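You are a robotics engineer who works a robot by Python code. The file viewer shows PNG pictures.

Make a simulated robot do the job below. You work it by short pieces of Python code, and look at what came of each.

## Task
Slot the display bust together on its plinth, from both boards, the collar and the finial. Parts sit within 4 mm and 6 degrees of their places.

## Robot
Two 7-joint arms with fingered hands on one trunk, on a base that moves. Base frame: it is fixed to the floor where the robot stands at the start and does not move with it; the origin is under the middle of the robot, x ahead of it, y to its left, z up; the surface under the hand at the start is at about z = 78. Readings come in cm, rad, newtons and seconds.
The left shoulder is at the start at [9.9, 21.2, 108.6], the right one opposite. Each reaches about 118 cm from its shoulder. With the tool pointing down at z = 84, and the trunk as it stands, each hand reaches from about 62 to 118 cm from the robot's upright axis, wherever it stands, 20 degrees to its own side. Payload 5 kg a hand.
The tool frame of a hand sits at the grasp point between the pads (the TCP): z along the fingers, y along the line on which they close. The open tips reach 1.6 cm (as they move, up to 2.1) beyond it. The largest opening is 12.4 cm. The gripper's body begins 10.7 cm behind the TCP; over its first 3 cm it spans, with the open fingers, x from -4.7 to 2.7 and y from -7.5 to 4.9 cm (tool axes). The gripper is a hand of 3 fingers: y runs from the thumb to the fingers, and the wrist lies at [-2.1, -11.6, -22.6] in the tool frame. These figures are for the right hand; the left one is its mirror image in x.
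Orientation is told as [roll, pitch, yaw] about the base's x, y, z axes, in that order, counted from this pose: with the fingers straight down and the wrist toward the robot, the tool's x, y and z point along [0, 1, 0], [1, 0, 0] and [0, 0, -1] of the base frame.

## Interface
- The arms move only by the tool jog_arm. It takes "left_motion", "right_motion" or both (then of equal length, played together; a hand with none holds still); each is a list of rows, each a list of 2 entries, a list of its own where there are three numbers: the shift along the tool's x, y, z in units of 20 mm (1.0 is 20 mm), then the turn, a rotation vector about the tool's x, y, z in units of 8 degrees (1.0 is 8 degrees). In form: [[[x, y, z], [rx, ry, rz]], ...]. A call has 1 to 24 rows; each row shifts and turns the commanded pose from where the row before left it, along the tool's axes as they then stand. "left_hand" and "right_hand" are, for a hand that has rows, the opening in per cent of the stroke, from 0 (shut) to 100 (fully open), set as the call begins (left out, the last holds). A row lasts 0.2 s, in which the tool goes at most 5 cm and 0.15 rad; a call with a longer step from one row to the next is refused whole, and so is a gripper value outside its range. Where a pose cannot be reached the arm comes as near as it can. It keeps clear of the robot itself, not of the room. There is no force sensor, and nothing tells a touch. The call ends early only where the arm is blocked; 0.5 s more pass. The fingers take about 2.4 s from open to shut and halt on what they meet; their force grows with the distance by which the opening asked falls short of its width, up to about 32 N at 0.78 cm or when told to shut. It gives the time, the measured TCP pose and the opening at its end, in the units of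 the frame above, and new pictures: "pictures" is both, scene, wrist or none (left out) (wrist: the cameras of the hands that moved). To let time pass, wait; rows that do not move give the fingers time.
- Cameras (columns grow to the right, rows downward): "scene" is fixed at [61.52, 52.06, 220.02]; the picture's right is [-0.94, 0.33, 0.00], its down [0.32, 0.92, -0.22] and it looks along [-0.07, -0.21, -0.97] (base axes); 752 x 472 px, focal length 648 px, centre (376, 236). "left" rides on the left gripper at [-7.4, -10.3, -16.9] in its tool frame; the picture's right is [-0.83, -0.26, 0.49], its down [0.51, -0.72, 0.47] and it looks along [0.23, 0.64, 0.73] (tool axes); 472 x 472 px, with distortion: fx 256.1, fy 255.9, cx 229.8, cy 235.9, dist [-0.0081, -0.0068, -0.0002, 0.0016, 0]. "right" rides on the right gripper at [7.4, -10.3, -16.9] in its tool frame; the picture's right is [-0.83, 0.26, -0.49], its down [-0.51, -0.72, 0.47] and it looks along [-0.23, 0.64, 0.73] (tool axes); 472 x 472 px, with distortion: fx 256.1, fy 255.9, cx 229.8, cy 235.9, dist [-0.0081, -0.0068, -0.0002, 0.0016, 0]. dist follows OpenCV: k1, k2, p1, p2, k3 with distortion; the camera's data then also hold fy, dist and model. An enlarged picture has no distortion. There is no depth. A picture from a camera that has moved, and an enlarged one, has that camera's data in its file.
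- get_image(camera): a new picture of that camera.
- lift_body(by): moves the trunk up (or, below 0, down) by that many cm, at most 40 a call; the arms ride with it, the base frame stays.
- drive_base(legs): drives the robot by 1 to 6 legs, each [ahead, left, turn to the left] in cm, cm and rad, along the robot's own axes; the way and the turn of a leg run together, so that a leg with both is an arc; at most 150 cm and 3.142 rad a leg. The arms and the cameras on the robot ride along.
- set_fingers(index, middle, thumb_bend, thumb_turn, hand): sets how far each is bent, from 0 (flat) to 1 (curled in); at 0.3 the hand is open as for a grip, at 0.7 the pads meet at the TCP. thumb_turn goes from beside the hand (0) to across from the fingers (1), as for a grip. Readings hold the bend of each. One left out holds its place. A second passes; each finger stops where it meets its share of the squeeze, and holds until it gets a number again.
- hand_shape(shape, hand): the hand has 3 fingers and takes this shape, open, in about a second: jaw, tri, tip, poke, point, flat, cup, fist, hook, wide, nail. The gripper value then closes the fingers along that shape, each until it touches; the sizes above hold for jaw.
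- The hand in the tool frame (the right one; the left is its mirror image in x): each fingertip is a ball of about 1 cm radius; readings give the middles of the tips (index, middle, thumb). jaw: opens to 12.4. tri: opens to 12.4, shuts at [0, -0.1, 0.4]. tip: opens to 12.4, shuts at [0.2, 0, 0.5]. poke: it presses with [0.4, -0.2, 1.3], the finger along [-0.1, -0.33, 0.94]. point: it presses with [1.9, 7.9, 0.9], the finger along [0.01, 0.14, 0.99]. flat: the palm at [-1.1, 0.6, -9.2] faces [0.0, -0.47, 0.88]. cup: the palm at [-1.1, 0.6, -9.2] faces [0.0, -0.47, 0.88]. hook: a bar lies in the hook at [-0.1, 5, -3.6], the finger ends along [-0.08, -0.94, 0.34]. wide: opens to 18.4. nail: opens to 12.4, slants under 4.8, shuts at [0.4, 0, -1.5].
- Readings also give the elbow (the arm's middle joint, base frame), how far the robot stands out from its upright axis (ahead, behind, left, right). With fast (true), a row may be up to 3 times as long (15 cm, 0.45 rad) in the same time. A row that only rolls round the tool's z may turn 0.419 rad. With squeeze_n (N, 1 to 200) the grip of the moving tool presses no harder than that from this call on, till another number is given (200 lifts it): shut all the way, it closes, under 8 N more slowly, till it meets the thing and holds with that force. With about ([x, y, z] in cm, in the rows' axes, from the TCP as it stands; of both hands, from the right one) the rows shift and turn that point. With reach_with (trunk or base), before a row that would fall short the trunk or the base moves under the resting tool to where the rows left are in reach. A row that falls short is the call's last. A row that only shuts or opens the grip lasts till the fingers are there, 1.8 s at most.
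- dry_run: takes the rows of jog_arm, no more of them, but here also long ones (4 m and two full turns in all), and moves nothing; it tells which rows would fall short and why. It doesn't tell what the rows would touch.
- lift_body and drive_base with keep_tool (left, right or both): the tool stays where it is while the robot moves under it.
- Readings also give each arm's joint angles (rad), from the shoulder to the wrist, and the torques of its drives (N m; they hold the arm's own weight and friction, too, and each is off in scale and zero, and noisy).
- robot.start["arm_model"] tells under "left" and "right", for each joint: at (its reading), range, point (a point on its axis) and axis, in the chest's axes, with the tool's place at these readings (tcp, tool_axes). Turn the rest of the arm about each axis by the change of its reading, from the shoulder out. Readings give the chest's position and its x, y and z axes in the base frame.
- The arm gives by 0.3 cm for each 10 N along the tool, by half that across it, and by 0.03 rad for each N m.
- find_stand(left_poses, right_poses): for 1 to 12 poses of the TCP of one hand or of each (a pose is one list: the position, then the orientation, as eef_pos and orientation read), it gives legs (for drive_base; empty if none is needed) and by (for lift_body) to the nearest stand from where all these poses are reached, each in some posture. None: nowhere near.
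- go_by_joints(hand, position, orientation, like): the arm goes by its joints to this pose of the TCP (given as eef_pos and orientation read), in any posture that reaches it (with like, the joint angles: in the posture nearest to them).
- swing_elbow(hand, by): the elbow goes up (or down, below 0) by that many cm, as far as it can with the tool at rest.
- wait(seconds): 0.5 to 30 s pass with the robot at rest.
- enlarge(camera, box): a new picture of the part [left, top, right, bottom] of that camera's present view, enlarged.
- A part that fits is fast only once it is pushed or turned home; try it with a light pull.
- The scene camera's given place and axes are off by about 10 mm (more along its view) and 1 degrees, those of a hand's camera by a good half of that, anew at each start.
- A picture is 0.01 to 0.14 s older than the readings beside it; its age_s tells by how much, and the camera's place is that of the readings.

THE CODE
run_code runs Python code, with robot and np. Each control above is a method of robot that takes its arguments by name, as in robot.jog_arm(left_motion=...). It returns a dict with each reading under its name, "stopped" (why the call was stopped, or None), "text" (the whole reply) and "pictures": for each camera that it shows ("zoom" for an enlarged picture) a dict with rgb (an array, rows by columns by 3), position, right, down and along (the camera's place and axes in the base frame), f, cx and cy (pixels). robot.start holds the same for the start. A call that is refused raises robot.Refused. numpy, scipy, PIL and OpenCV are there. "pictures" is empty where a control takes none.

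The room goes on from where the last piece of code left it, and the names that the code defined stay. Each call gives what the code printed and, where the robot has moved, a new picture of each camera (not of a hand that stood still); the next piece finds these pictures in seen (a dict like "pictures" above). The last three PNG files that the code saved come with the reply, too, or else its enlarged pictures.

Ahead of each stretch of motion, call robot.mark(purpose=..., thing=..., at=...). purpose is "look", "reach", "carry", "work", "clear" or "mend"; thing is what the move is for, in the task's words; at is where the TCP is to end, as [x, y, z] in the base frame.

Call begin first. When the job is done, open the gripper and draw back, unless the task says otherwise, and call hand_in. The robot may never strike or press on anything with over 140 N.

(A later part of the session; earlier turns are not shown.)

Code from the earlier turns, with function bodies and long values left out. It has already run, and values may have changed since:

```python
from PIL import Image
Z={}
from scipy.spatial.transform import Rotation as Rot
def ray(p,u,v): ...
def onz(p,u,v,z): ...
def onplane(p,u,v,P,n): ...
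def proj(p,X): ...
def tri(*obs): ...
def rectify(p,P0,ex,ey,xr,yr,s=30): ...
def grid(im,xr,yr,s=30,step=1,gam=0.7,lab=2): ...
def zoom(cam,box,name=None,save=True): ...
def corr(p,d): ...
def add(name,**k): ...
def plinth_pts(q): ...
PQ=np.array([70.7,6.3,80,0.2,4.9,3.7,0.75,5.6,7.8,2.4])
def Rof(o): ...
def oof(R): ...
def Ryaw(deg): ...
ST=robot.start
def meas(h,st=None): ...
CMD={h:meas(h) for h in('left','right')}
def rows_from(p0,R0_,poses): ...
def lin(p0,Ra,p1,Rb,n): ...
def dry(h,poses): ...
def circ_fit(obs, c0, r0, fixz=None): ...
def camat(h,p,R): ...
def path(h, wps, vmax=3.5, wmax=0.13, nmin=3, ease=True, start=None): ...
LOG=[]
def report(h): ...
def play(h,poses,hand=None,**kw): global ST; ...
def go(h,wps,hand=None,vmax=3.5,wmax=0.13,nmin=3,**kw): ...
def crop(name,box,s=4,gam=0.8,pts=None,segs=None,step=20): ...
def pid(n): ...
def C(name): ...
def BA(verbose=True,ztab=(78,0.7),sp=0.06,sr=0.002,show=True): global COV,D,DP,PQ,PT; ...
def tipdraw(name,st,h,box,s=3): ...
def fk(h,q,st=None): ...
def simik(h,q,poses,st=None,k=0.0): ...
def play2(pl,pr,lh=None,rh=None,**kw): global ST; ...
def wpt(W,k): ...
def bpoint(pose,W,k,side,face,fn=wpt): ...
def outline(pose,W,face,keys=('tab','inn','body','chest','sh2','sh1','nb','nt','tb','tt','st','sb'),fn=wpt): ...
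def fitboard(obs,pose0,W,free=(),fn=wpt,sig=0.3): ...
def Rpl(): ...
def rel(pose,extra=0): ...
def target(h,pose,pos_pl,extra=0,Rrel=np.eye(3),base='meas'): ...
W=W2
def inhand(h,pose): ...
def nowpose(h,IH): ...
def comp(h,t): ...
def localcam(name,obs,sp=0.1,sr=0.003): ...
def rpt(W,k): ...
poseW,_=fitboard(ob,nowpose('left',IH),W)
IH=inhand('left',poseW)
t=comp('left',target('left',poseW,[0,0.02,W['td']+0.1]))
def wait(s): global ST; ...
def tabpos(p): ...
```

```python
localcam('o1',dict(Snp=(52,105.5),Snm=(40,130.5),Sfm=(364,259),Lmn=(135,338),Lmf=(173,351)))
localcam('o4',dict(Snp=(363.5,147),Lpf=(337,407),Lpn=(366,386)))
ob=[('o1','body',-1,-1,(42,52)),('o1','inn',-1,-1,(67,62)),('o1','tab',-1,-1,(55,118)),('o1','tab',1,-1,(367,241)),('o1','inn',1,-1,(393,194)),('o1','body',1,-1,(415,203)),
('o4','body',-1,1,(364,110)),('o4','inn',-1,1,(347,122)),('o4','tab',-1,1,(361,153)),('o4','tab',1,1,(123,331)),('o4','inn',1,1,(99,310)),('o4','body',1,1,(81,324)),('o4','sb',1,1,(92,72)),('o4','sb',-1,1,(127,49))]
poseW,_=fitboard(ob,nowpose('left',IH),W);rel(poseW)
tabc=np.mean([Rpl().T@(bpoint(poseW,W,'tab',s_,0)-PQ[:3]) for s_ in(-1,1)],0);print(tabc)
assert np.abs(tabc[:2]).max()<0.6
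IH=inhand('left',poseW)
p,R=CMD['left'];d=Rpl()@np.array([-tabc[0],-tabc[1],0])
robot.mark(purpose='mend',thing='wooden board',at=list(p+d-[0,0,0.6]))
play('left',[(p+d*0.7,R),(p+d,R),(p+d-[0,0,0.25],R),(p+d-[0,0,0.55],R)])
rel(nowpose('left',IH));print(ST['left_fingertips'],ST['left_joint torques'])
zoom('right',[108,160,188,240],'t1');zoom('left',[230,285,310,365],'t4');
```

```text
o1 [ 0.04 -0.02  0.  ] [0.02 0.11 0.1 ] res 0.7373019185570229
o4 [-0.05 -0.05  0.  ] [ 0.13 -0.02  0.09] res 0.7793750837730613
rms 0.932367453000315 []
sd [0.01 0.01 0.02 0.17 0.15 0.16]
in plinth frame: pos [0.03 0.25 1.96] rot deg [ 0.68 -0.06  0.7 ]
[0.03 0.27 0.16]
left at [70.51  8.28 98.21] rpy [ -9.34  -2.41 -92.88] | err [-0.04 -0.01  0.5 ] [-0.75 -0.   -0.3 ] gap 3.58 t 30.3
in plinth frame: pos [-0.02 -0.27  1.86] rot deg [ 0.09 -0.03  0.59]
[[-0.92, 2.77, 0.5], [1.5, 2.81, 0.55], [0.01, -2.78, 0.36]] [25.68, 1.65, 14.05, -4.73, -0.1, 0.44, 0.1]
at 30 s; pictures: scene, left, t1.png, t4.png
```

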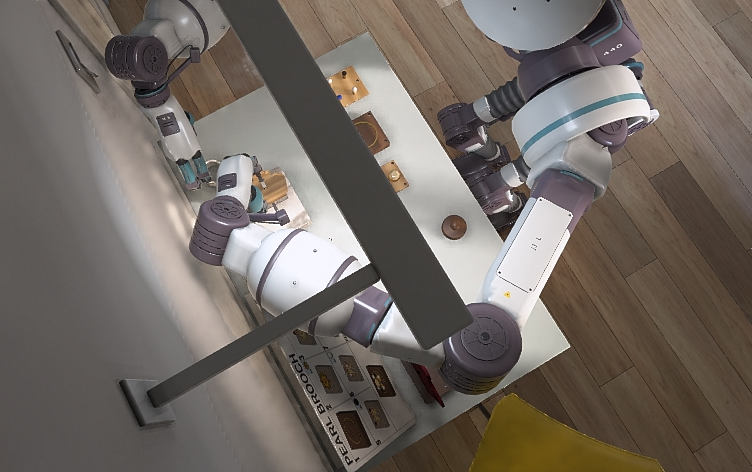

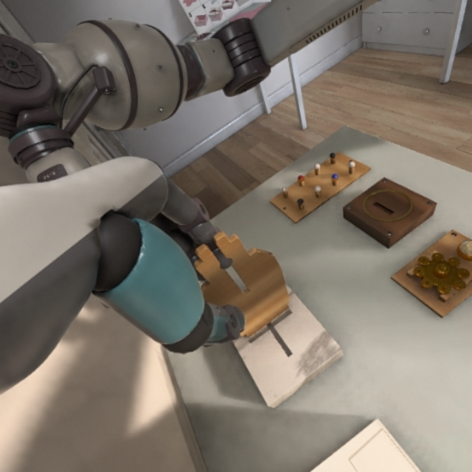

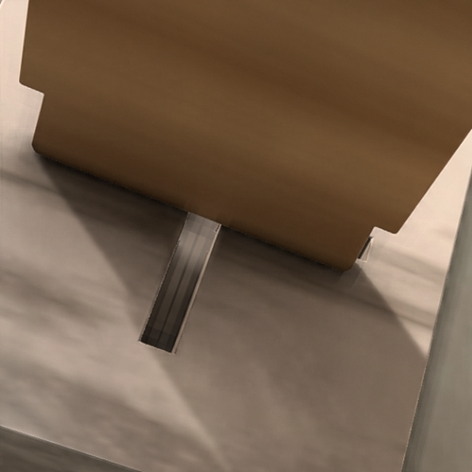

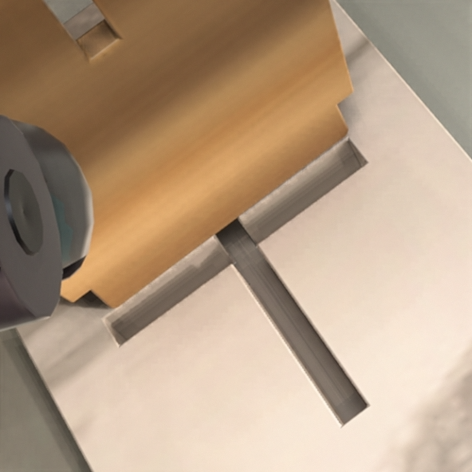

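```python
zoom('right',[100,10,280,190],'t2');zoom('left',[180,215,330,365],'t3');
localcam('t1',dict(Sfp=(373,237),Lmn=(138,341),Lmf=(175,354)))
localcam('t4',dict(Snp=(368,163),Sfp=(118,348),Sfm=(102,317),Lpf=(341,427),Lpn=(370,405),Cfp=(231,263),Cnp=(258,244)))
ob=[('t1','body',-1,-1,(18.5,82)),('t1','inn',-1,-1,(44,92)),('t1','tab',-1,-1,(31,150)),('t1','tab',1,-1,(348,273)),('t1','inn',1,-1,(375,226)),('t1','body',1,-1,(396,234)),
('t4','body',-1,1,(354,92)),('t4','inn',-1,1,(337,104)),('t4','tab',-1,1,(349,136)),('t4','tab',1,1,(112,310)),('t4','inn',1,1,(90,290)),('t4','body',1,1,(73,303)),('t4','sb',1,1,(87,63)),('t4','sb',-1,1,(122,39))]
poseW,_=fitboard(ob,nowpose('left',IH),W);rel(poseW)
for sd_ in(-1,1): print([Rpl().T@(bpoint(poseW,W,'tab',sd_,f)-PQ[:3]) for f in(-1,1)])
print(robot.jog_arm.__doc__)
```

```text
t1 [ 0.02 -0.02  0.03] [-0.07  0.04  0.08] res 0.573345351349758
t4 [-0.02 -0.01 -0.06] [-0.    0.02  0.04] res 1.6491767326068043
rms 1.137068686058099 [(('t4', 'tab', -1, 1), [1.0, -3.2]), (('t4', 'sb', 1, 1), [3.1, -1.0])]
sd [0.01 0.01 0.02 0.18 0.15 0.17]
in plinth frame: pos [-0.19 -0.62  1.84] rot deg [-1.66  0.29  0.54]
[array([-3.66, -0.98,  0.07]), array([-3.67, -0.43,  0.05])]
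[array([ 3.26, -0.91,  0.03]), array([ 3.25, -0.37,  0.01])]
None
at 30 s; pictures: t2.png, t3.png
```

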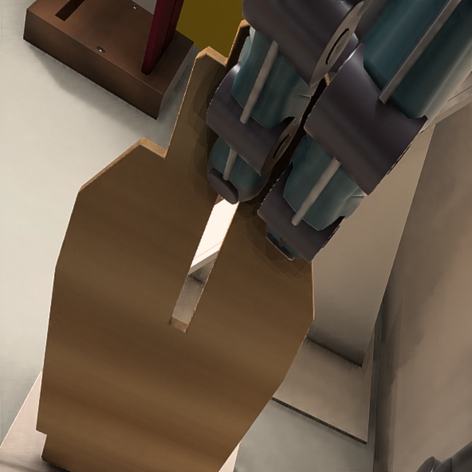

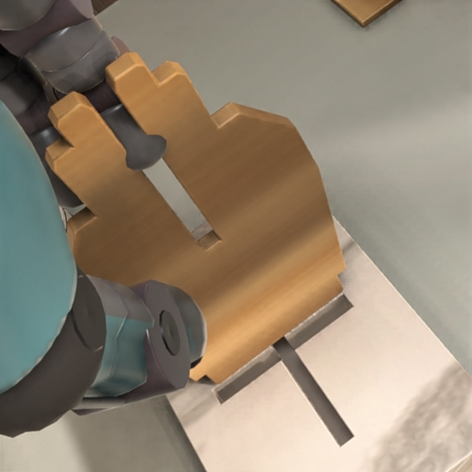

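```python
IH=inhand('left',poseW)
p,R=CMD['left'];d=Rpl()@np.array([0.16,0.35,0]);up=np.array([0,0,0.36])
R2=Rot.from_rotvec(Rpl()@np.deg2rad([0.9,0,-0.5])).as_matrix()@R
robot.mark(purpose='mend',thing='wooden board',at=list(p+d+up))
play('left',[(p+up*0.6,R),(p+up,R)]+lin(p+up,R,p+up+d,R2,6))
rel(nowpose('left',IH));print(ST['left_fingertips'],ST['left_joint torques'])
zoom('right',[108,160,188,240],'u1');zoom('left',[230,285,310,365],'u4');
```

```text
left at [70.6   8.58 98.22] rpy [ -9.63  -1.38 -93.39] | err [-0.05 -0.08  0.15] [-0.59  0.07 -0.32] gap 3.57 t 32.4
in plinth frame: pos [-0.08 -0.04  1.8 ] rot deg [-0.59  0.33  0.02]
[[-0.92, 2.77, 0.5], [1.62, 2.88, 0.47], [0.01, -2.78, 0.36]] [28.53, 2.21, 16.09, -5.29, 0.3, 0.33, 0.15]
at 32 s; pictures: scene, left, u1.png, u4.png
```

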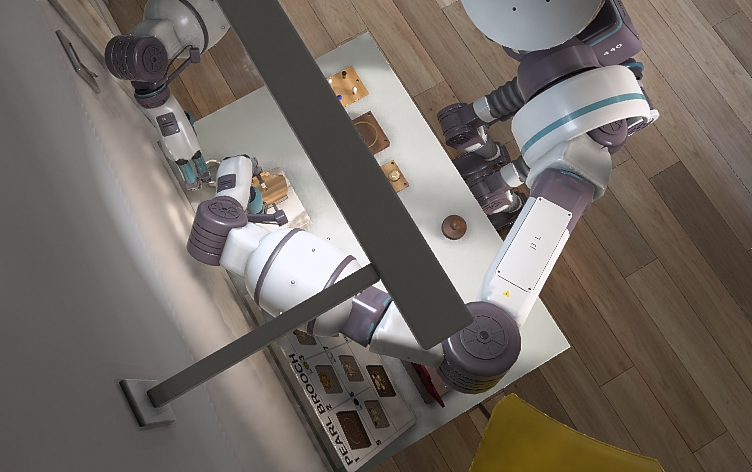

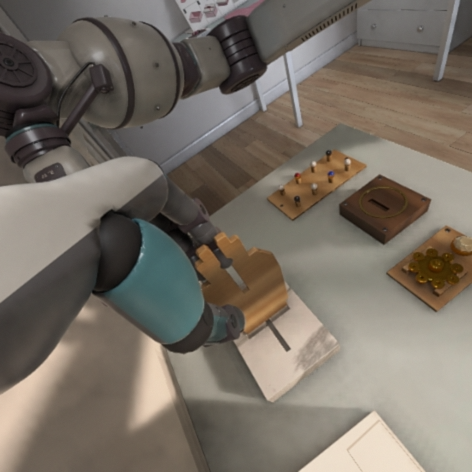

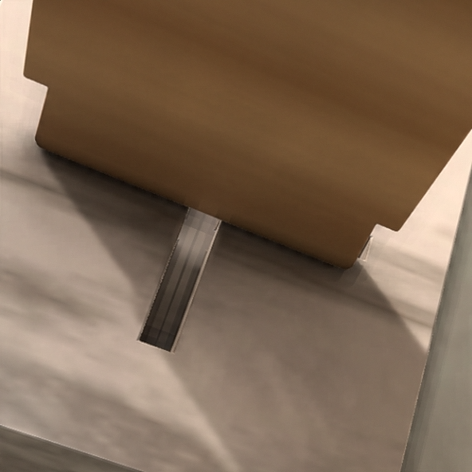

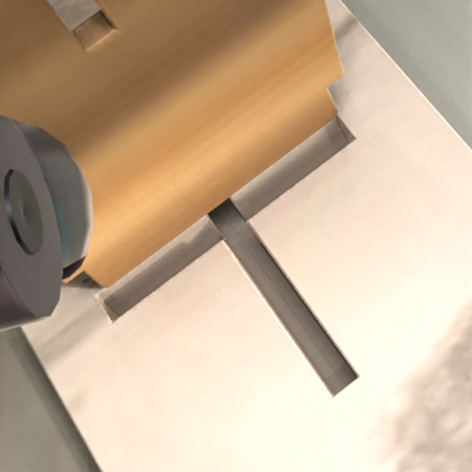

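```python
p,R=CMD['left'];d=Rpl()@np.array([0.08,0.25,0.07])
robot.mark(purpose='mend',thing='wooden board',at=list(p+d))
play('left',lin(p,R,p+d,R,5))
rel(nowpose('left',IH));print(ST['left_fingertips'],ST['left_joint torques'])
zoom('right',[108,160,188,240],'u1');zoom('left',[230,285,310,365],'u4');
```

```text
left at [70.66  8.92 98.19] rpy [ -9.57  -1.03 -93.28] | err [-0.02 -0.    0.05] [-0.25 -0.01 -0.21] gap 3.5 t 33.9
in plinth frame: pos [0.08 0.37 1.76] rot deg [-0.27  0.19  0.14]
[[-0.93, 2.76, 0.49], [1.64, 2.84, 0.33], [0.01, -2.78, 0.36]] [30.28, 3.91, 17.34, -5.58, 1.07, 0.19, 0.45]
at 34 s; pictures: scene, left, u1.png, u4.png
```

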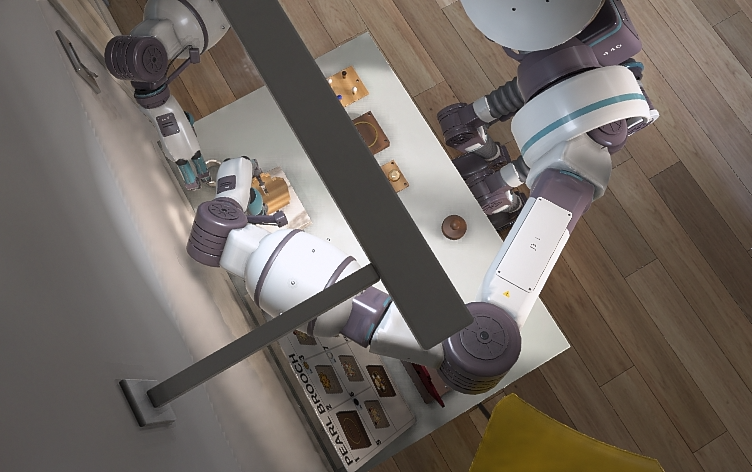

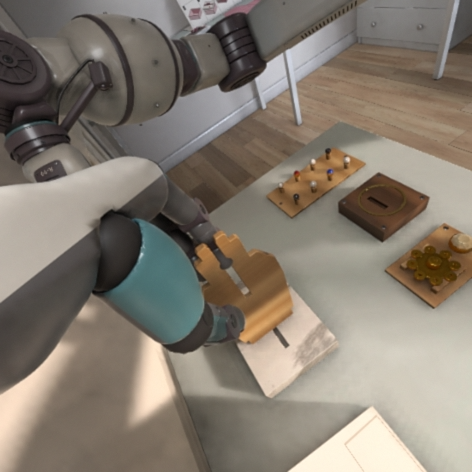

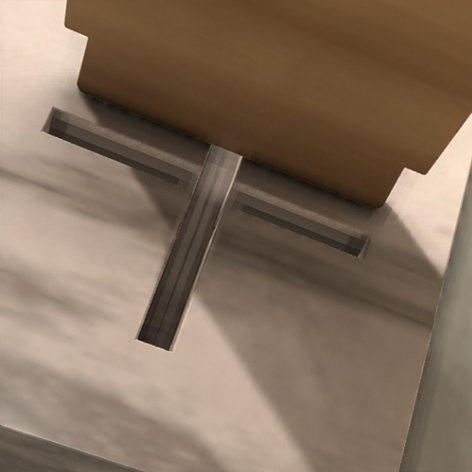

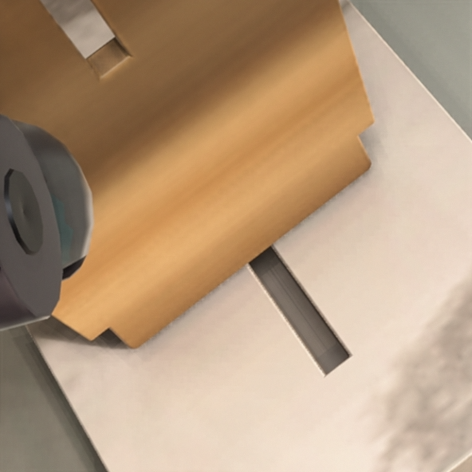

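```python
p,R=CMD['left'];d=Rpl()@np.array([-0.1,-0.85,0]);up=np.array([0,0,0.17])
ss=lambda n:[(1-np.cos(np.pi*k/n))/2 for k in range(1,n+1)]
robot.mark(purpose='mend',thing='wooden board',at=list(p+d+up))
play('left',[(p+up,R)]+[(p+up+d*s,R) for s in ss(8)])
for i in range(4):
    print(ST['time_s'],tabpos(zoom('right',[108,160,188,240])));wait(0.5)
print(ST['left_fingertips'])
zoom('right',[108,160,188,240],'u1');zoom('left',[230,285,310,365],'u4');print(tabpos(Z['u1']))
```

```text
left at [70.82  8.1  98.41] rpy [ -9.57  -0.92 -93.28] | err [0.08 0.03 0.1 ] [-0.13 -0.01 -0.21] gap 3.58 t 36.0
36.0 [143, 216]
36.7 [143, 215]
37.2 [149, 222]
37.7 [162, 233]
[[-0.8, 2.72, 0.45], [1.64, 2.93, 0.46], [0.01, -2.78, 0.36]]
[173, 242]
at 38 s; pictures: scene, left, u1.png, u4.png
```

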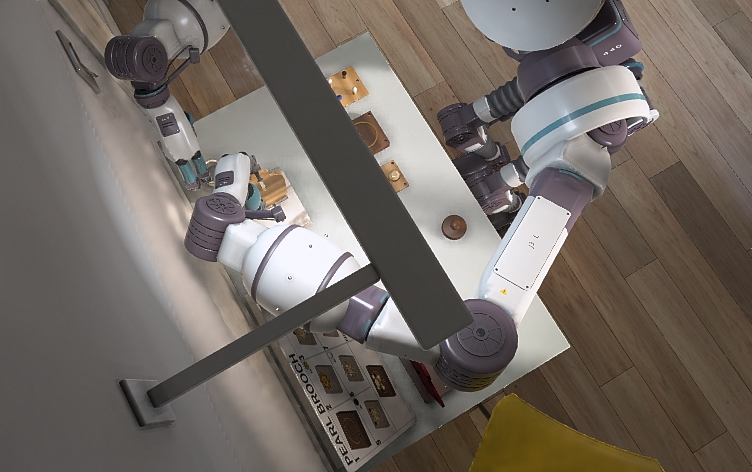

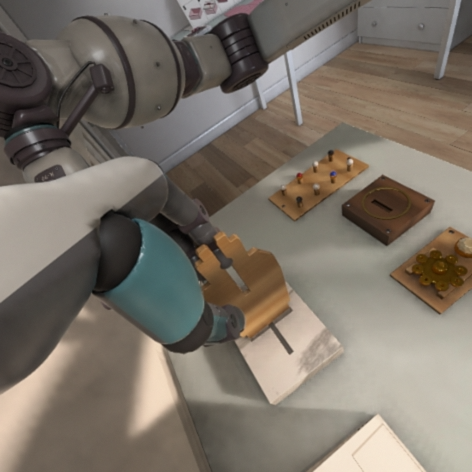

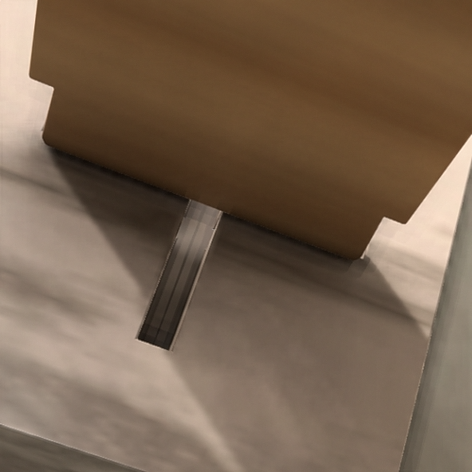

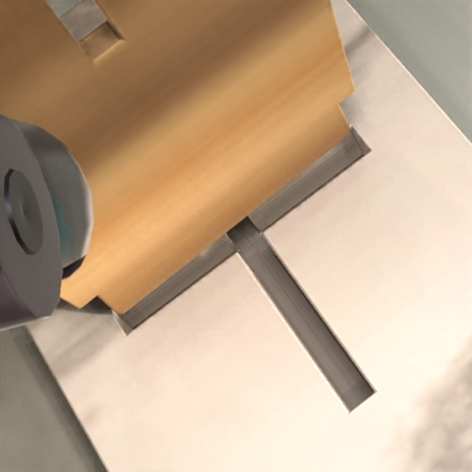

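```python
p,R=CMD['left'];pt=np.array([70.4,6.9,99.6]);Rt=Rof(np.deg2rad([-5.5,-5.5,-85.5]))
robot.mark(purpose='mend',thing='wooden board',at=list(pt))
play('left',[(p+[0,0,0.6],R),(p+[0,0,1.2],R)]+lin(p+[0,0,1.2],R,pt,Rt,5),hand=0,squeeze_n=15)
wait(0.7);print(ST['left_fingertips'],ST['left_bend'],ST['left_finger_gap'])
zoom('right',[100,135,200,235],'v1');zoom('right',[100,10,280,190],'v2');zoom('left',[190,230,340,380],'v3');
```

```text
left at [70.35  6.96 99.64] rpy [ -5.33  -5.5  -85.6 ] | err [-0.05  0.06  0.04] [ 0.01 -0.17 -0.08] gap 2.02 t 40.1
[[-0.94, 1.78, 0.3], [1.54, 2.33, 0.34], [-0.1, -0.01, -0.05]] [0.66, 0.62, 0.75, 1.0] 1.77
at 41 s; pictures: scene, left, v1.png, v2.png, v3.png
```

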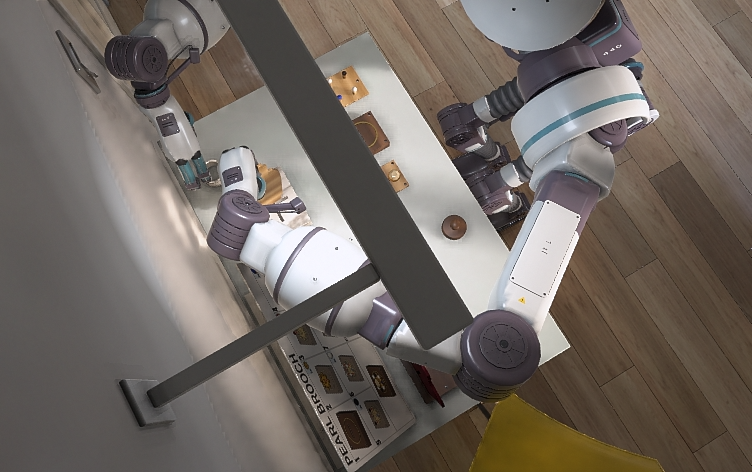

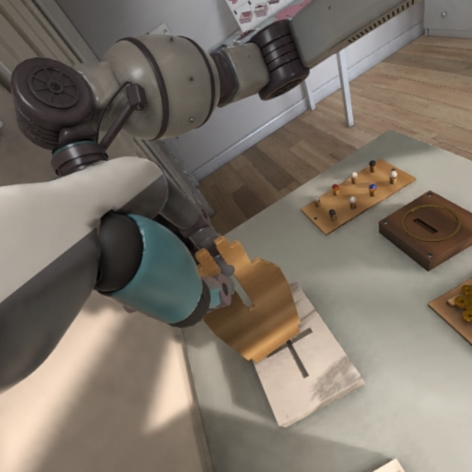

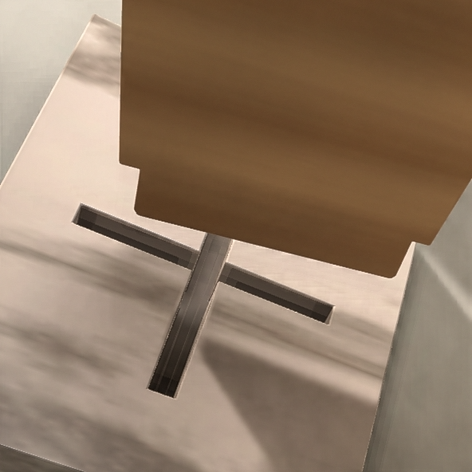

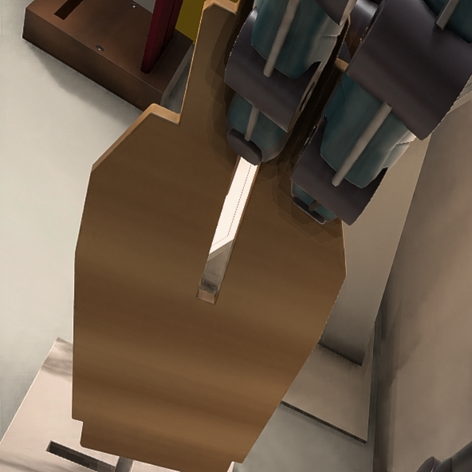

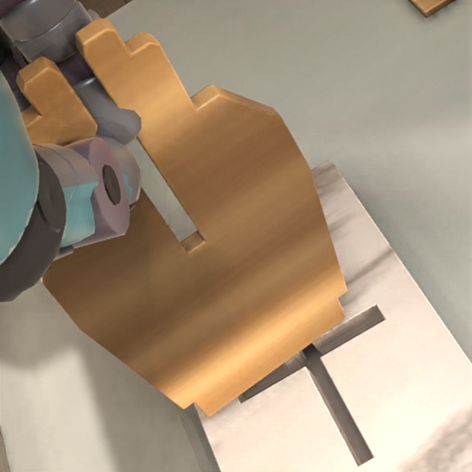

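```python
for s in (0.6,0.73,0.55,0.68):
    wait(s);print(ST['time_s'],tabpos(zoom('right',[115,145,195,225])),ST['left_fingertips'],ST['left_finger_gap'])
zoom('right',[100,135,200,235],'v1');zoom('right',[100,10,280,190],'v2');zoom('left',[190,230,340,380],'v3');
```

```text
41.5 [221, 270] [[-0.89, 1.8, 0.4], [1.54, 2.33, 0.34], [-0.1, -0.01, -0.05]] 1.59
42.2 [232, 277] [[-0.8, 1.84, 0.47], [1.65, 2.26, 0.3], [-0.02, 0.08, -0.01]] 1.43
42.8 [231, 278] [[-0.8, 1.84, 0.47], [1.65, 2.26, 0.3], [-0.02, 0.08, -0.01]] 1.43
43.5 [231, 278] [[-0.8, 1.84, 0.47], [1.65, 2.26, 0.3], [-0.02, 0.08, -0.01]] 1.43
at 44 s; pictures: scene, left, v1.png, v2.png, v3.png
```

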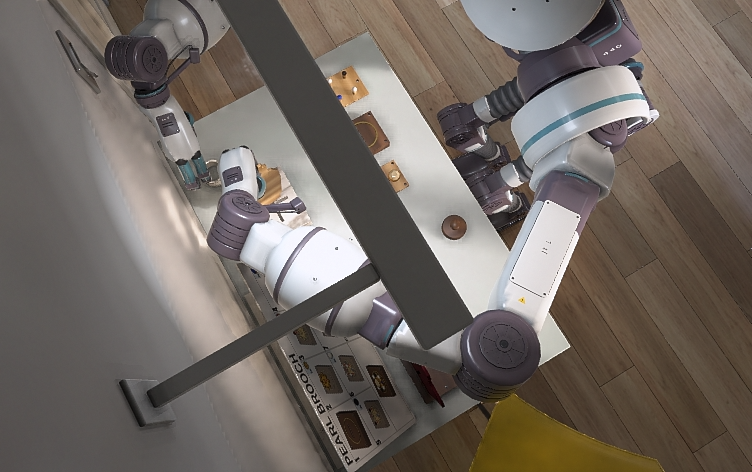

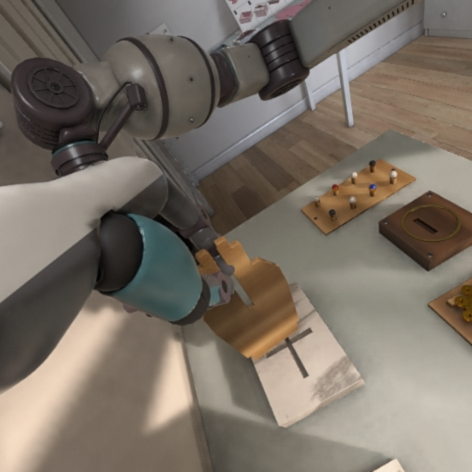

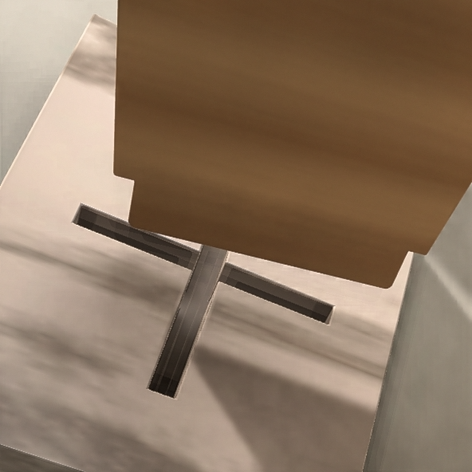

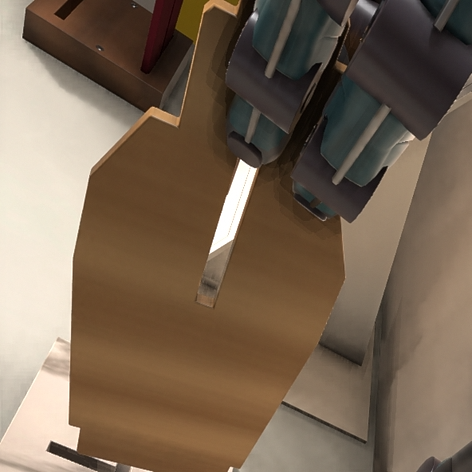

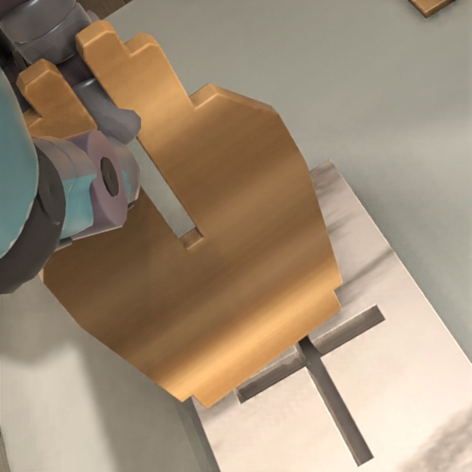

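```python
localcam('v1',dict(Snp=(80,203),Snm=(70,222),Sfp=(335,305),Sfm=(329,324),Lmn=(146,388),Lmf=(176,398),Pnp=(94,13)))
localcam('v3',dict(Snp=(385,319),Snm=(377,304),Sfp=(240,404),Lpf=(359,467),Lpn=(374,458),Pnm=(330,159)))
ob=[('v1','body',-1,-1,(113,174)),('v1','inn',-1,-1,(134,179)),('v1','tab',-1,-1,(128,225)),('v1','tab',1,-1,(390,290)),('v1','inn',1,-1,(409,251)),('v1','body',1,-1,(428,255)),
('v2','sh2',-1,-1,(90,175)),('v2','sh1',-1,-1,(152,115)),('v2','nt',-1,-1,(203,9)),('v2','sb',-1,-1,(195,303)),('v2','sb',1,-1,(214,308)),('v2','sh2',1,-1,(345,280)),
('v3','body',-1,1,(342,283)),('v3','inn',-1,1,(333,291)),('v3','tab',-1,1,(341,308)),('v3','tab',1,1,(205,409)),('v3','inn',1,1,(190,395)),('v3','body',1,1,(181,403)),('v3','sb',1,1,(186,251)),('v3','sb',-1,1,(205,239)),('v3','nb',-1,1,(196,109)),('v3','sh1',-1,1,(218,94)),('v3','sh2',-1,1,(277,117))]
poseW,_=fitboard(ob,np.r_[PQ[:3]+[1,-1,3.3],0,0,PQ[3]],W);rel(poseW)
IH=inhand('left',poseW)
t=comp('left',target('left',poseW,[0,0.02,W['td']+0.25]));print(t[0],np.rad2deg(oof(t[1])))
robot.mark(purpose='mend',thing='wooden board',at=list(t[0]))
go('left',[(t[0]+[0,0,0.6],t[1]),t],vmax=0.5,wmax=0.035)
rel(nowpose('left',IH));print(ST['left_fingertips'])
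zoom('right',[108,160,188,240],'w1');zoom('left',[235,292,315,372],'w4');zoom('right',[100,10,280,190],'w2');
```

```text
v1 [-0.01 -0.    0.06] [-0.1  -0.04  0.03] res 0.7180699887162518
v3 [ 0.05  0.05 -0.1 ] [-0.12  0.15 -0.01] res 1.2850402575194266
rms 1.1185917521792945 [(('v3', 'sh2', -1, 1), [2.4, -2.6])]
sd [0.01 0.01 0.01 0.13 0.07 0.22]
in plinth frame: pos [ 1.07 -0.25  3.45] rot deg [ 2.08 -4.29  7.87]
[70.47  7.68 98.12] [ -9.39  -8.28 -92.91]
left at [70.5   7.69 97.98] rpy [ -9.22  -8.02 -92.76] | err [ 0.03  0.01 -0.14] [ 0.25 -0.18  0.17] gap 1.24 t 45.5
in plinth frame: pos [0.13 0.05 1.88] rot deg [ 0.28 -0.23  0.32]
[[-0.8, 1.84, 0.47], [1.6, 2.11, 0.27], [-0.02, 0.08, -0.01]]
at 46 s; pictures: scene, left, w1.png, w4.png, w2.png
```

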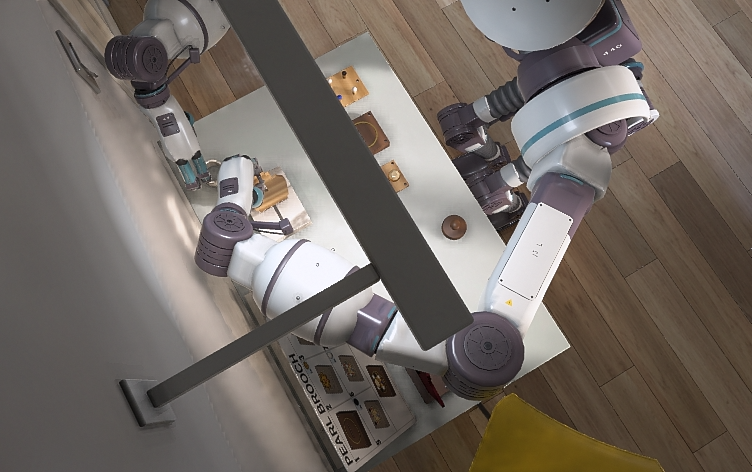

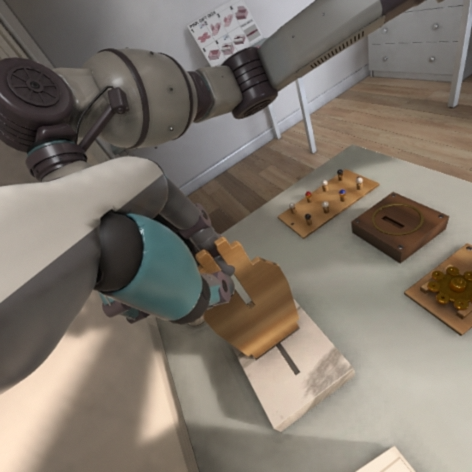

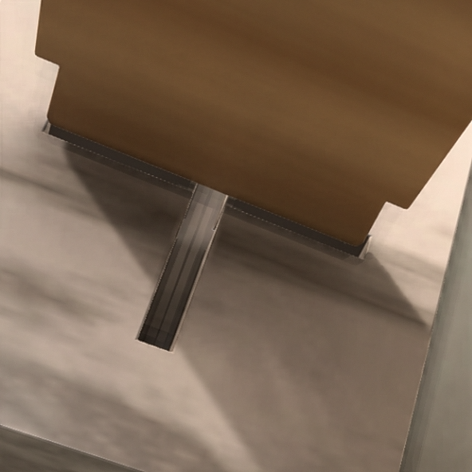

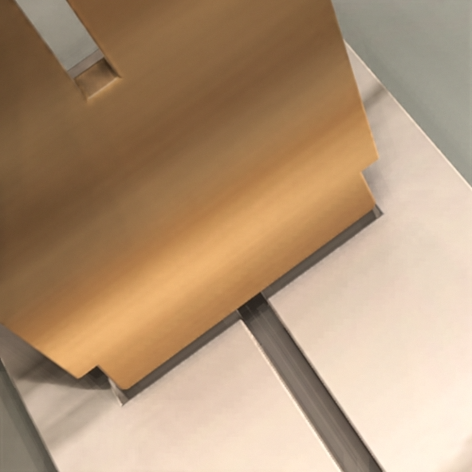

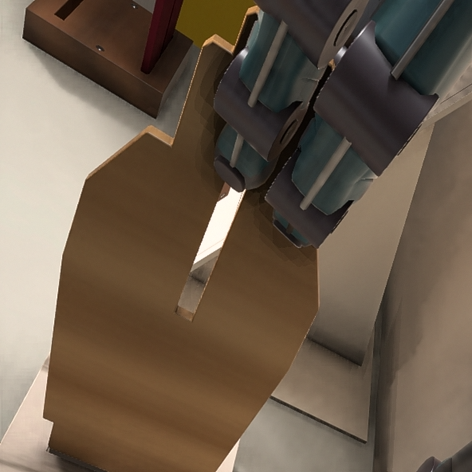

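```python
localcam('w1',dict(Snm=(40,130.5),Sfm=(364,259),Sfp=(371,234),Lmn=(135,338),Lmf=(173,351)))
localcam('w4',dict(Snp=(383,214),Sfp=(122,406),Cfp=(241,319),Cnp=(268,299)))
ob=[('w1','body',-1,-1,(34,54)),('w1','inn',-1,-1,(59,65)),('w1','tab',-1,-1,(46,121.5)),('w1','tab',1,-1,(361,247)),('w1','inn',1,-1,(386.5,201)),('w1','body',1,-1,(408,210)),
('w4','body',-1,1,(379,159)),('w4','inn',-1,1,(361,172)),('w4','tab',-1,1,(376,207)),('w4','tab',1,1,(125,392)),('w4','inn',1,1,(97,366)),('w4','body',1,1,(79,380)),('w4','sb',1,1,(87,102)),('w4','sb',-1,1,(123,78)),
('w2','sh2',-1,-1,(85,181)),('w2','sh1',-1,-1,(146,134)),('w2','nt',-1,-1,(202,44)),('w2','sh2',1,-1,(318,309))]
poseW,_=fitboard(ob,nowpose('left',IH),W);rel(poseW)
T=[Rpl().T@(bpoint(poseW,W,'tab',s_,0)-PQ[:3]) for s_ in(-1,1)];print(T);tabc=np.mean(T,0)
assert np.abs(tabc[:2]).max()<0.2 and tabc[2]<0.5
IH=inhand('left',poseW)
p,R=CMD['left'];d=Rpl()@np.array([-tabc[0],-tabc[1]+0.02,0]);h=tabc[2]
play('left',[(p+d,R),(p+d-[0,0,h*0.5],R),(p+d-[0,0,h+0.1],R),(p+d-[0,0,h+0.35],R)])
rel(nowpose('left',IH));print(ST['left_fingertips'],ST['left_joint torques'])
zoom('right',[108,160,188,240],'x1');zoom('left',[235,292,315,372],'x4');
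```

```text
w1 [-0.04  0.    0.05] [-0.09 -0.    0.1 ] res 0.7452666797265692
w4 [-0.05 -0.06 -0.14] [ 0.01 -0.02  0.04] res 1.4399299861062218
rms 1.012077389352191 [(('w4', 'sb', -1, 1), [-3.4, 0.6])]
sd [0.01 0.01 0.01 0.12 0.08 0.16]
in plinth frame: pos [-0.07 -0.    2.01] rot deg [-0.56  0.16  0.04]
[array([-3.54, -0.02,  0.22]), array([ 3.38, -0.02,  0.2 ])]
left at [70.51  7.83 97.6 ] rpy [ -9.22  -7.96 -92.7 ] | err [-0.03  0.1   0.05] [ 0.31 -0.18  0.22] gap 1.24 t 46.7
in plinth frame: pos [-0.03  0.15  1.63] rot deg [-0.5   0.14  0.1 ]
[[-0.8, 1.84, 0.47], [1.6, 2.11, 0.27], [-0.02, 0.08, -0.01]] [29.35, 0.98, 18.92, -4.65, 1.24, 0.58, 0.35]
at 47 s; pictures: scene, left, x1.png, x4.png
```

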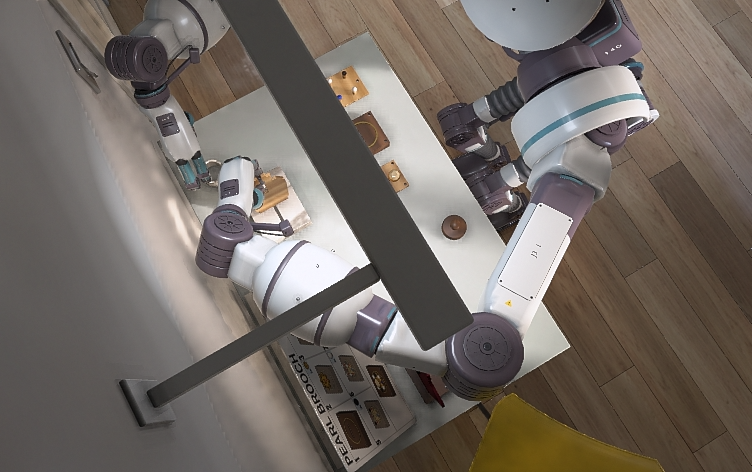

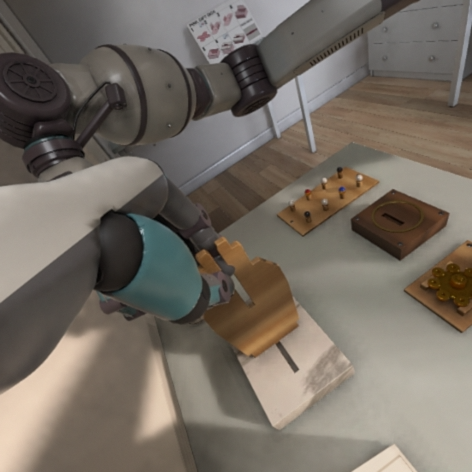

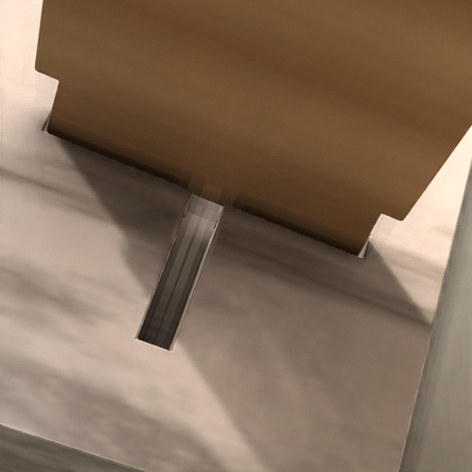

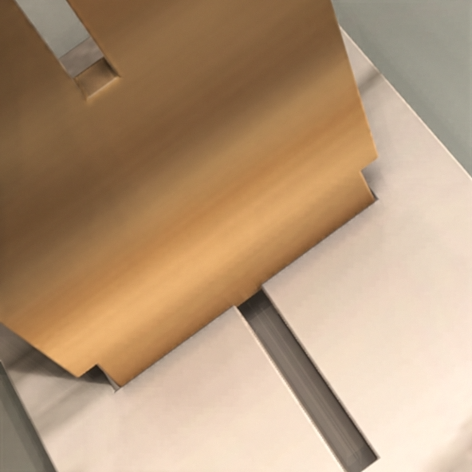

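```python
p,R=CMD['left'];d=Rpl()@np.array([0.03,-0.15,0])
robot.mark(purpose='mend',thing='wooden board',at=list(p-[0,0,1.7]))
play('left',[(p-[0,0,z]+d*min(1,z/1.2),R) for z in (0.3,0.7,1.1,1.5,1.8,2.0)])
rel(nowpose('left',IH));print(ST['left_fingertips'],ST['left_bend'],ST['left_joint torques'])
zoom('right',[108,160,188,240],'y1');zoom('left',[185,225,285,325],'y3');zoom('right',[150,30,270,150],'y2');
```

```text
left at [70.67  7.44 96.12] rpy [ -9.11  -8.31 -92.82] | err [ 0.07 -0.15  0.57] [-0.04 -0.28  0.13] gap 1.08 t 48.2
in plinth frame: pos [ 0.06 -0.36  0.16] rot deg [-0.86  0.11  0.  ]
[[-0.8, 1.84, 0.47], [1.6, 2.11, 0.27], [-0.2, 0.06, 0.1]] [0.66, 0.64, 0.71, 1.0] [24.7, 2.05, 14.14, -3.88, 0.22, -0.23, 0.11]
at 48 s; pictures: scene, left, y1.png, y3.png, y2.png
```

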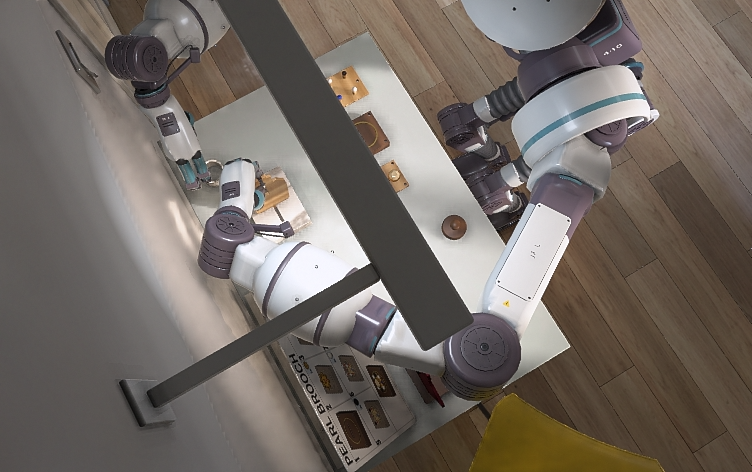

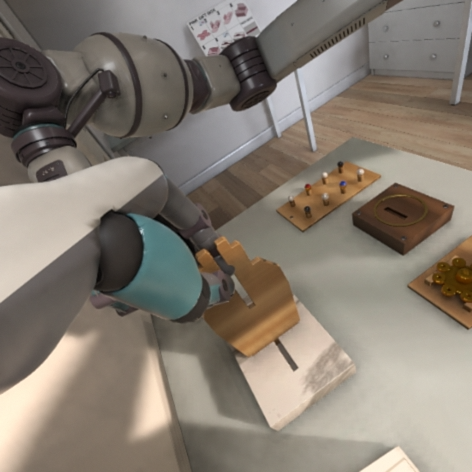

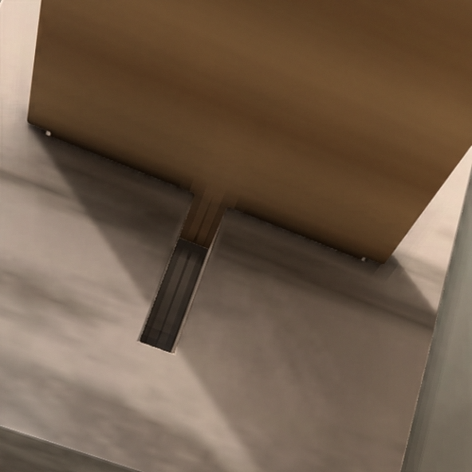

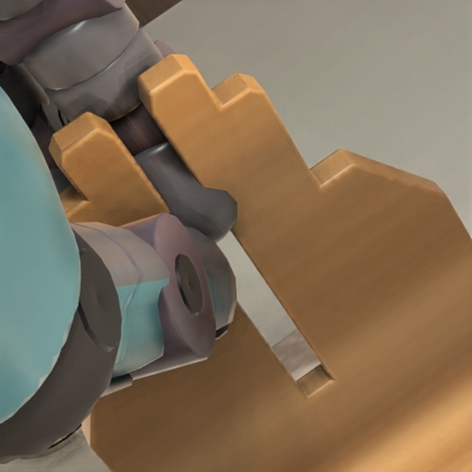

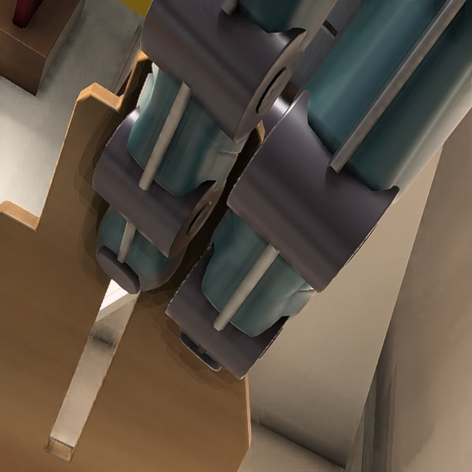

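```python
robot.mark(purpose='mend',thing='wooden board',at=list(meas('left')[0]))
ST=robot.set_fingers(index=0.57,hand='left');LOG.append(ST)
report('left');print(ST['stopped'],ST['left_fingertips'],ST['left_bend'],ST['left_joint torques'])
zoom('right',[65,130,205,270],'y1');zoom('left',[185,225,285,325],'y3');zoom('right',[150,30,270,150],'y2');
```

```text
left at [70.67  7.54 95.65] rpy [ -9.57  -8.82 -93.16] | err [ 0.07 -0.05  0.1 ] [-0.53  0.2  -0.28] gap 0.46 t 49.1
None [[-0.79, 2.45, 0.18], [1.65, 2.41, 0.44], [0.0, 0.57, -0.11]] [0.63, 0.61, 0.73, 1.0] [27.8, 1.42, 16.49, -4.54, 0.51, 0.23, 0.25]
at 49 s; pictures: scene, left, y1.png, y3.png, y2.png
```

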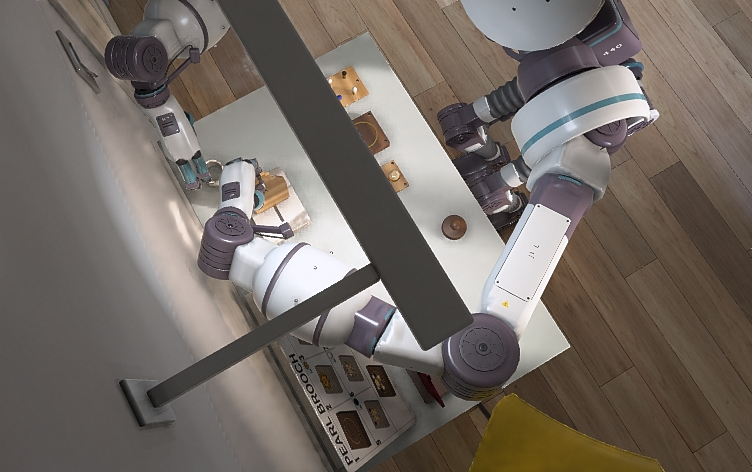

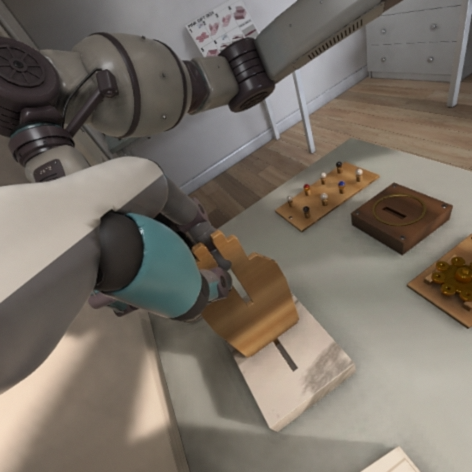

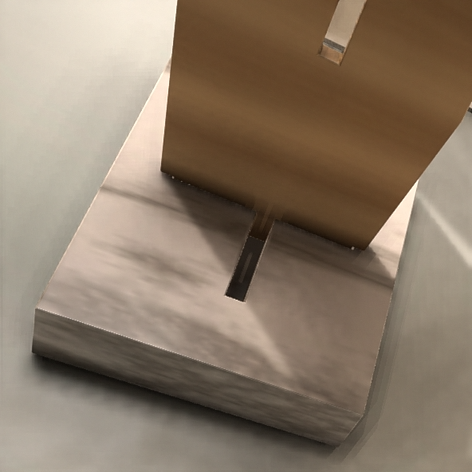

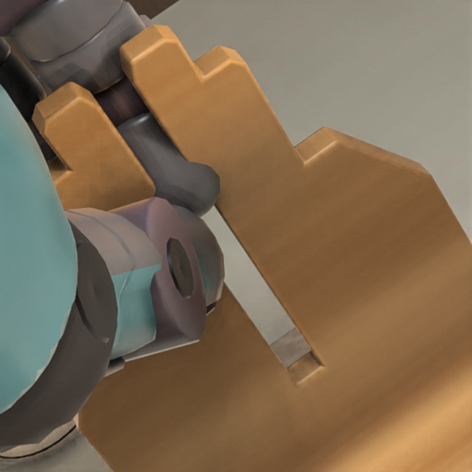

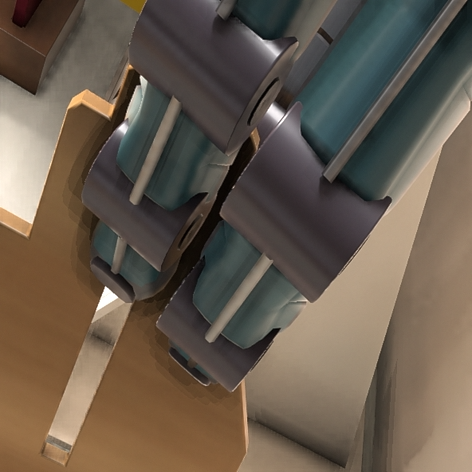

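```python
def fing(**k):
    global ST
    ST=robot.set_fingers(**k);LOG.append(ST);h=k['hand']
    report(h);print(ST['stopped'],ST[h+'_fingertips'],ST[h+'_bend'],ST[h+'_joint torques'])
p,R=CMD['left']
play('left',[(p-[0,0,0.25],R)],squeeze_n=200)
fing(thumb_bend=0.66,hand='left')
fing(index=0.52,middle=0.68,hand='left')
zoom('right',[65,130,205,270],'y1');zoom('left',[185,225,285,325],'y3');zoom('right',[150,30,270,150],'y2');
```

```text
left at [70.87  7.5  95.79] rpy [ -9.28  -8.77 -92.99] | err [ 0.27 -0.09  0.49] [-0.49 -0.09 -0.07] gap 0.93 t 49.8
left at [70.78  7.54 95.79] rpy [ -9.45  -8.94 -93.33] | err [ 0.18 -0.05  0.49] [-0.65  0.1  -0.44] gap 3.25 t 51.1
None [[-0.79, 3.0, 0.32], [1.73, 2.88, 0.44], [0.08, -1.56, 0.42]] [0.58, 0.57, 0.67, 1.0] [26.21, 1.65, 13.56, -2.8, 0.05, 0.1, 0.34]
left at [70.61  7.73 95.82] rpy [ -9.4   -9.05 -93.33] | err [0.01 0.14 0.52] [-0.77  0.05 -0.43] gap 3.57 t 52.4
None [[-0.81, 3.3, 0.3], [1.73, 3.13, 1.0], [0.08, -1.56, 0.42]] [0.56, 0.54, 0.67, 1.0] [26.73, 4.92, 15.53, -2.78, 0.62, 0.81, 0.28]
at 52 s; pictures: scene, left, y1.png, y3.png, y2.png
```

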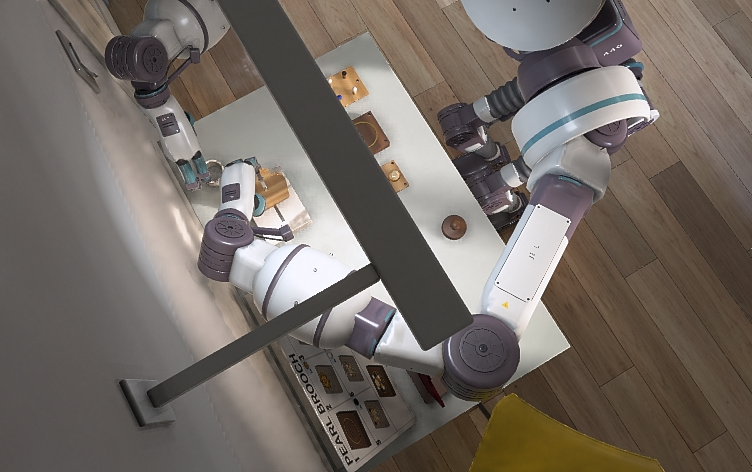

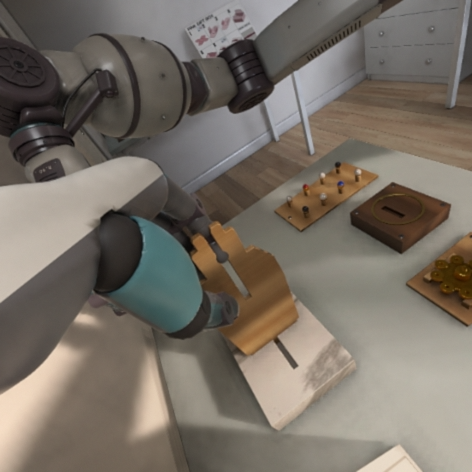

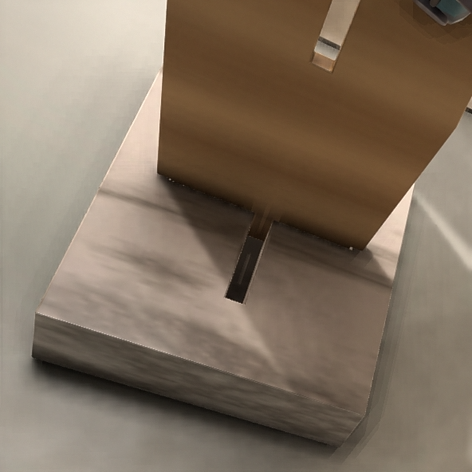

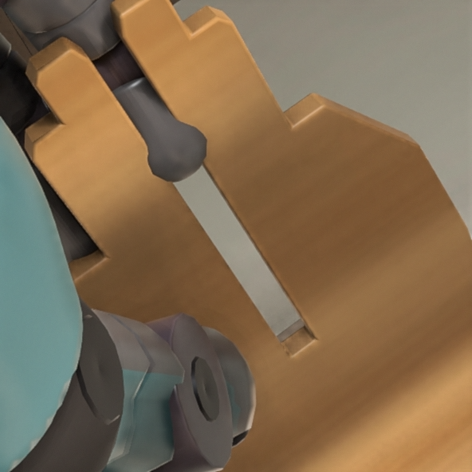

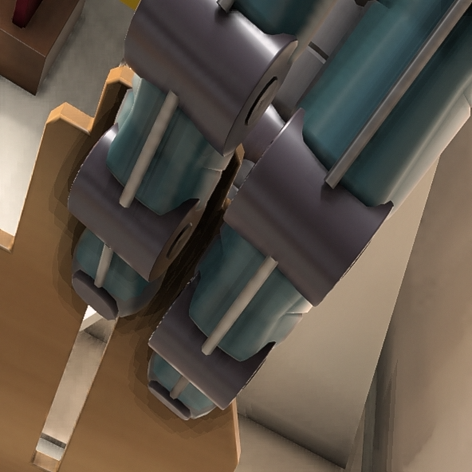

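```python
ims=[Z['y3']['rgb'][60:260,80:280]]
for s in (1.5,2.5):
    wait(s);report('left');print(ST['left_fingertips'],ST['left_bend'],ST['left_joint torques'])
    ims.append(zoom('left',[185,225,285,325])['rgb'][60:260,80:280])
Image.fromarray(np.hstack(ims)).resize((1200,400)).save('a.png')
zoom('right',[65,130,205,270],'y1');zoom('right',[150,30,270,150],'y2');
```

```text
left at [70.61  7.75 95.8 ] rpy [ -9.51  -8.94 -93.33] | err [0.01 0.16 0.5 ] [-0.65  0.15 -0.45] gap 3.6 t 53.9
[[-0.85, 3.34, 0.32], [1.73, 3.13, 1.0], [0.08, -1.56, 0.42]] [0.56, 0.54, 0.67, 1.0] [25.51, 4.28, 14.74, -2.08, 0.72, 0.92, 0.5]
left at [70.62  7.76 95.78] rpy [ -9.51  -8.94 -93.22] | err [0.02 0.17 0.48] [-0.65  0.15 -0.33] gap 3.64 t 56.4
[[-0.82, 3.4, 0.25], [1.73, 3.13, 1.0], [0.08, -1.56, 0.42]] [0.56, 0.54, 0.67, 1.0] [27.12, 4.51, 16.83, -2.12, 0.89, 0.89, 0.35]
at 56 s; pictures: scene, a.png, y1.png, y2.png
```

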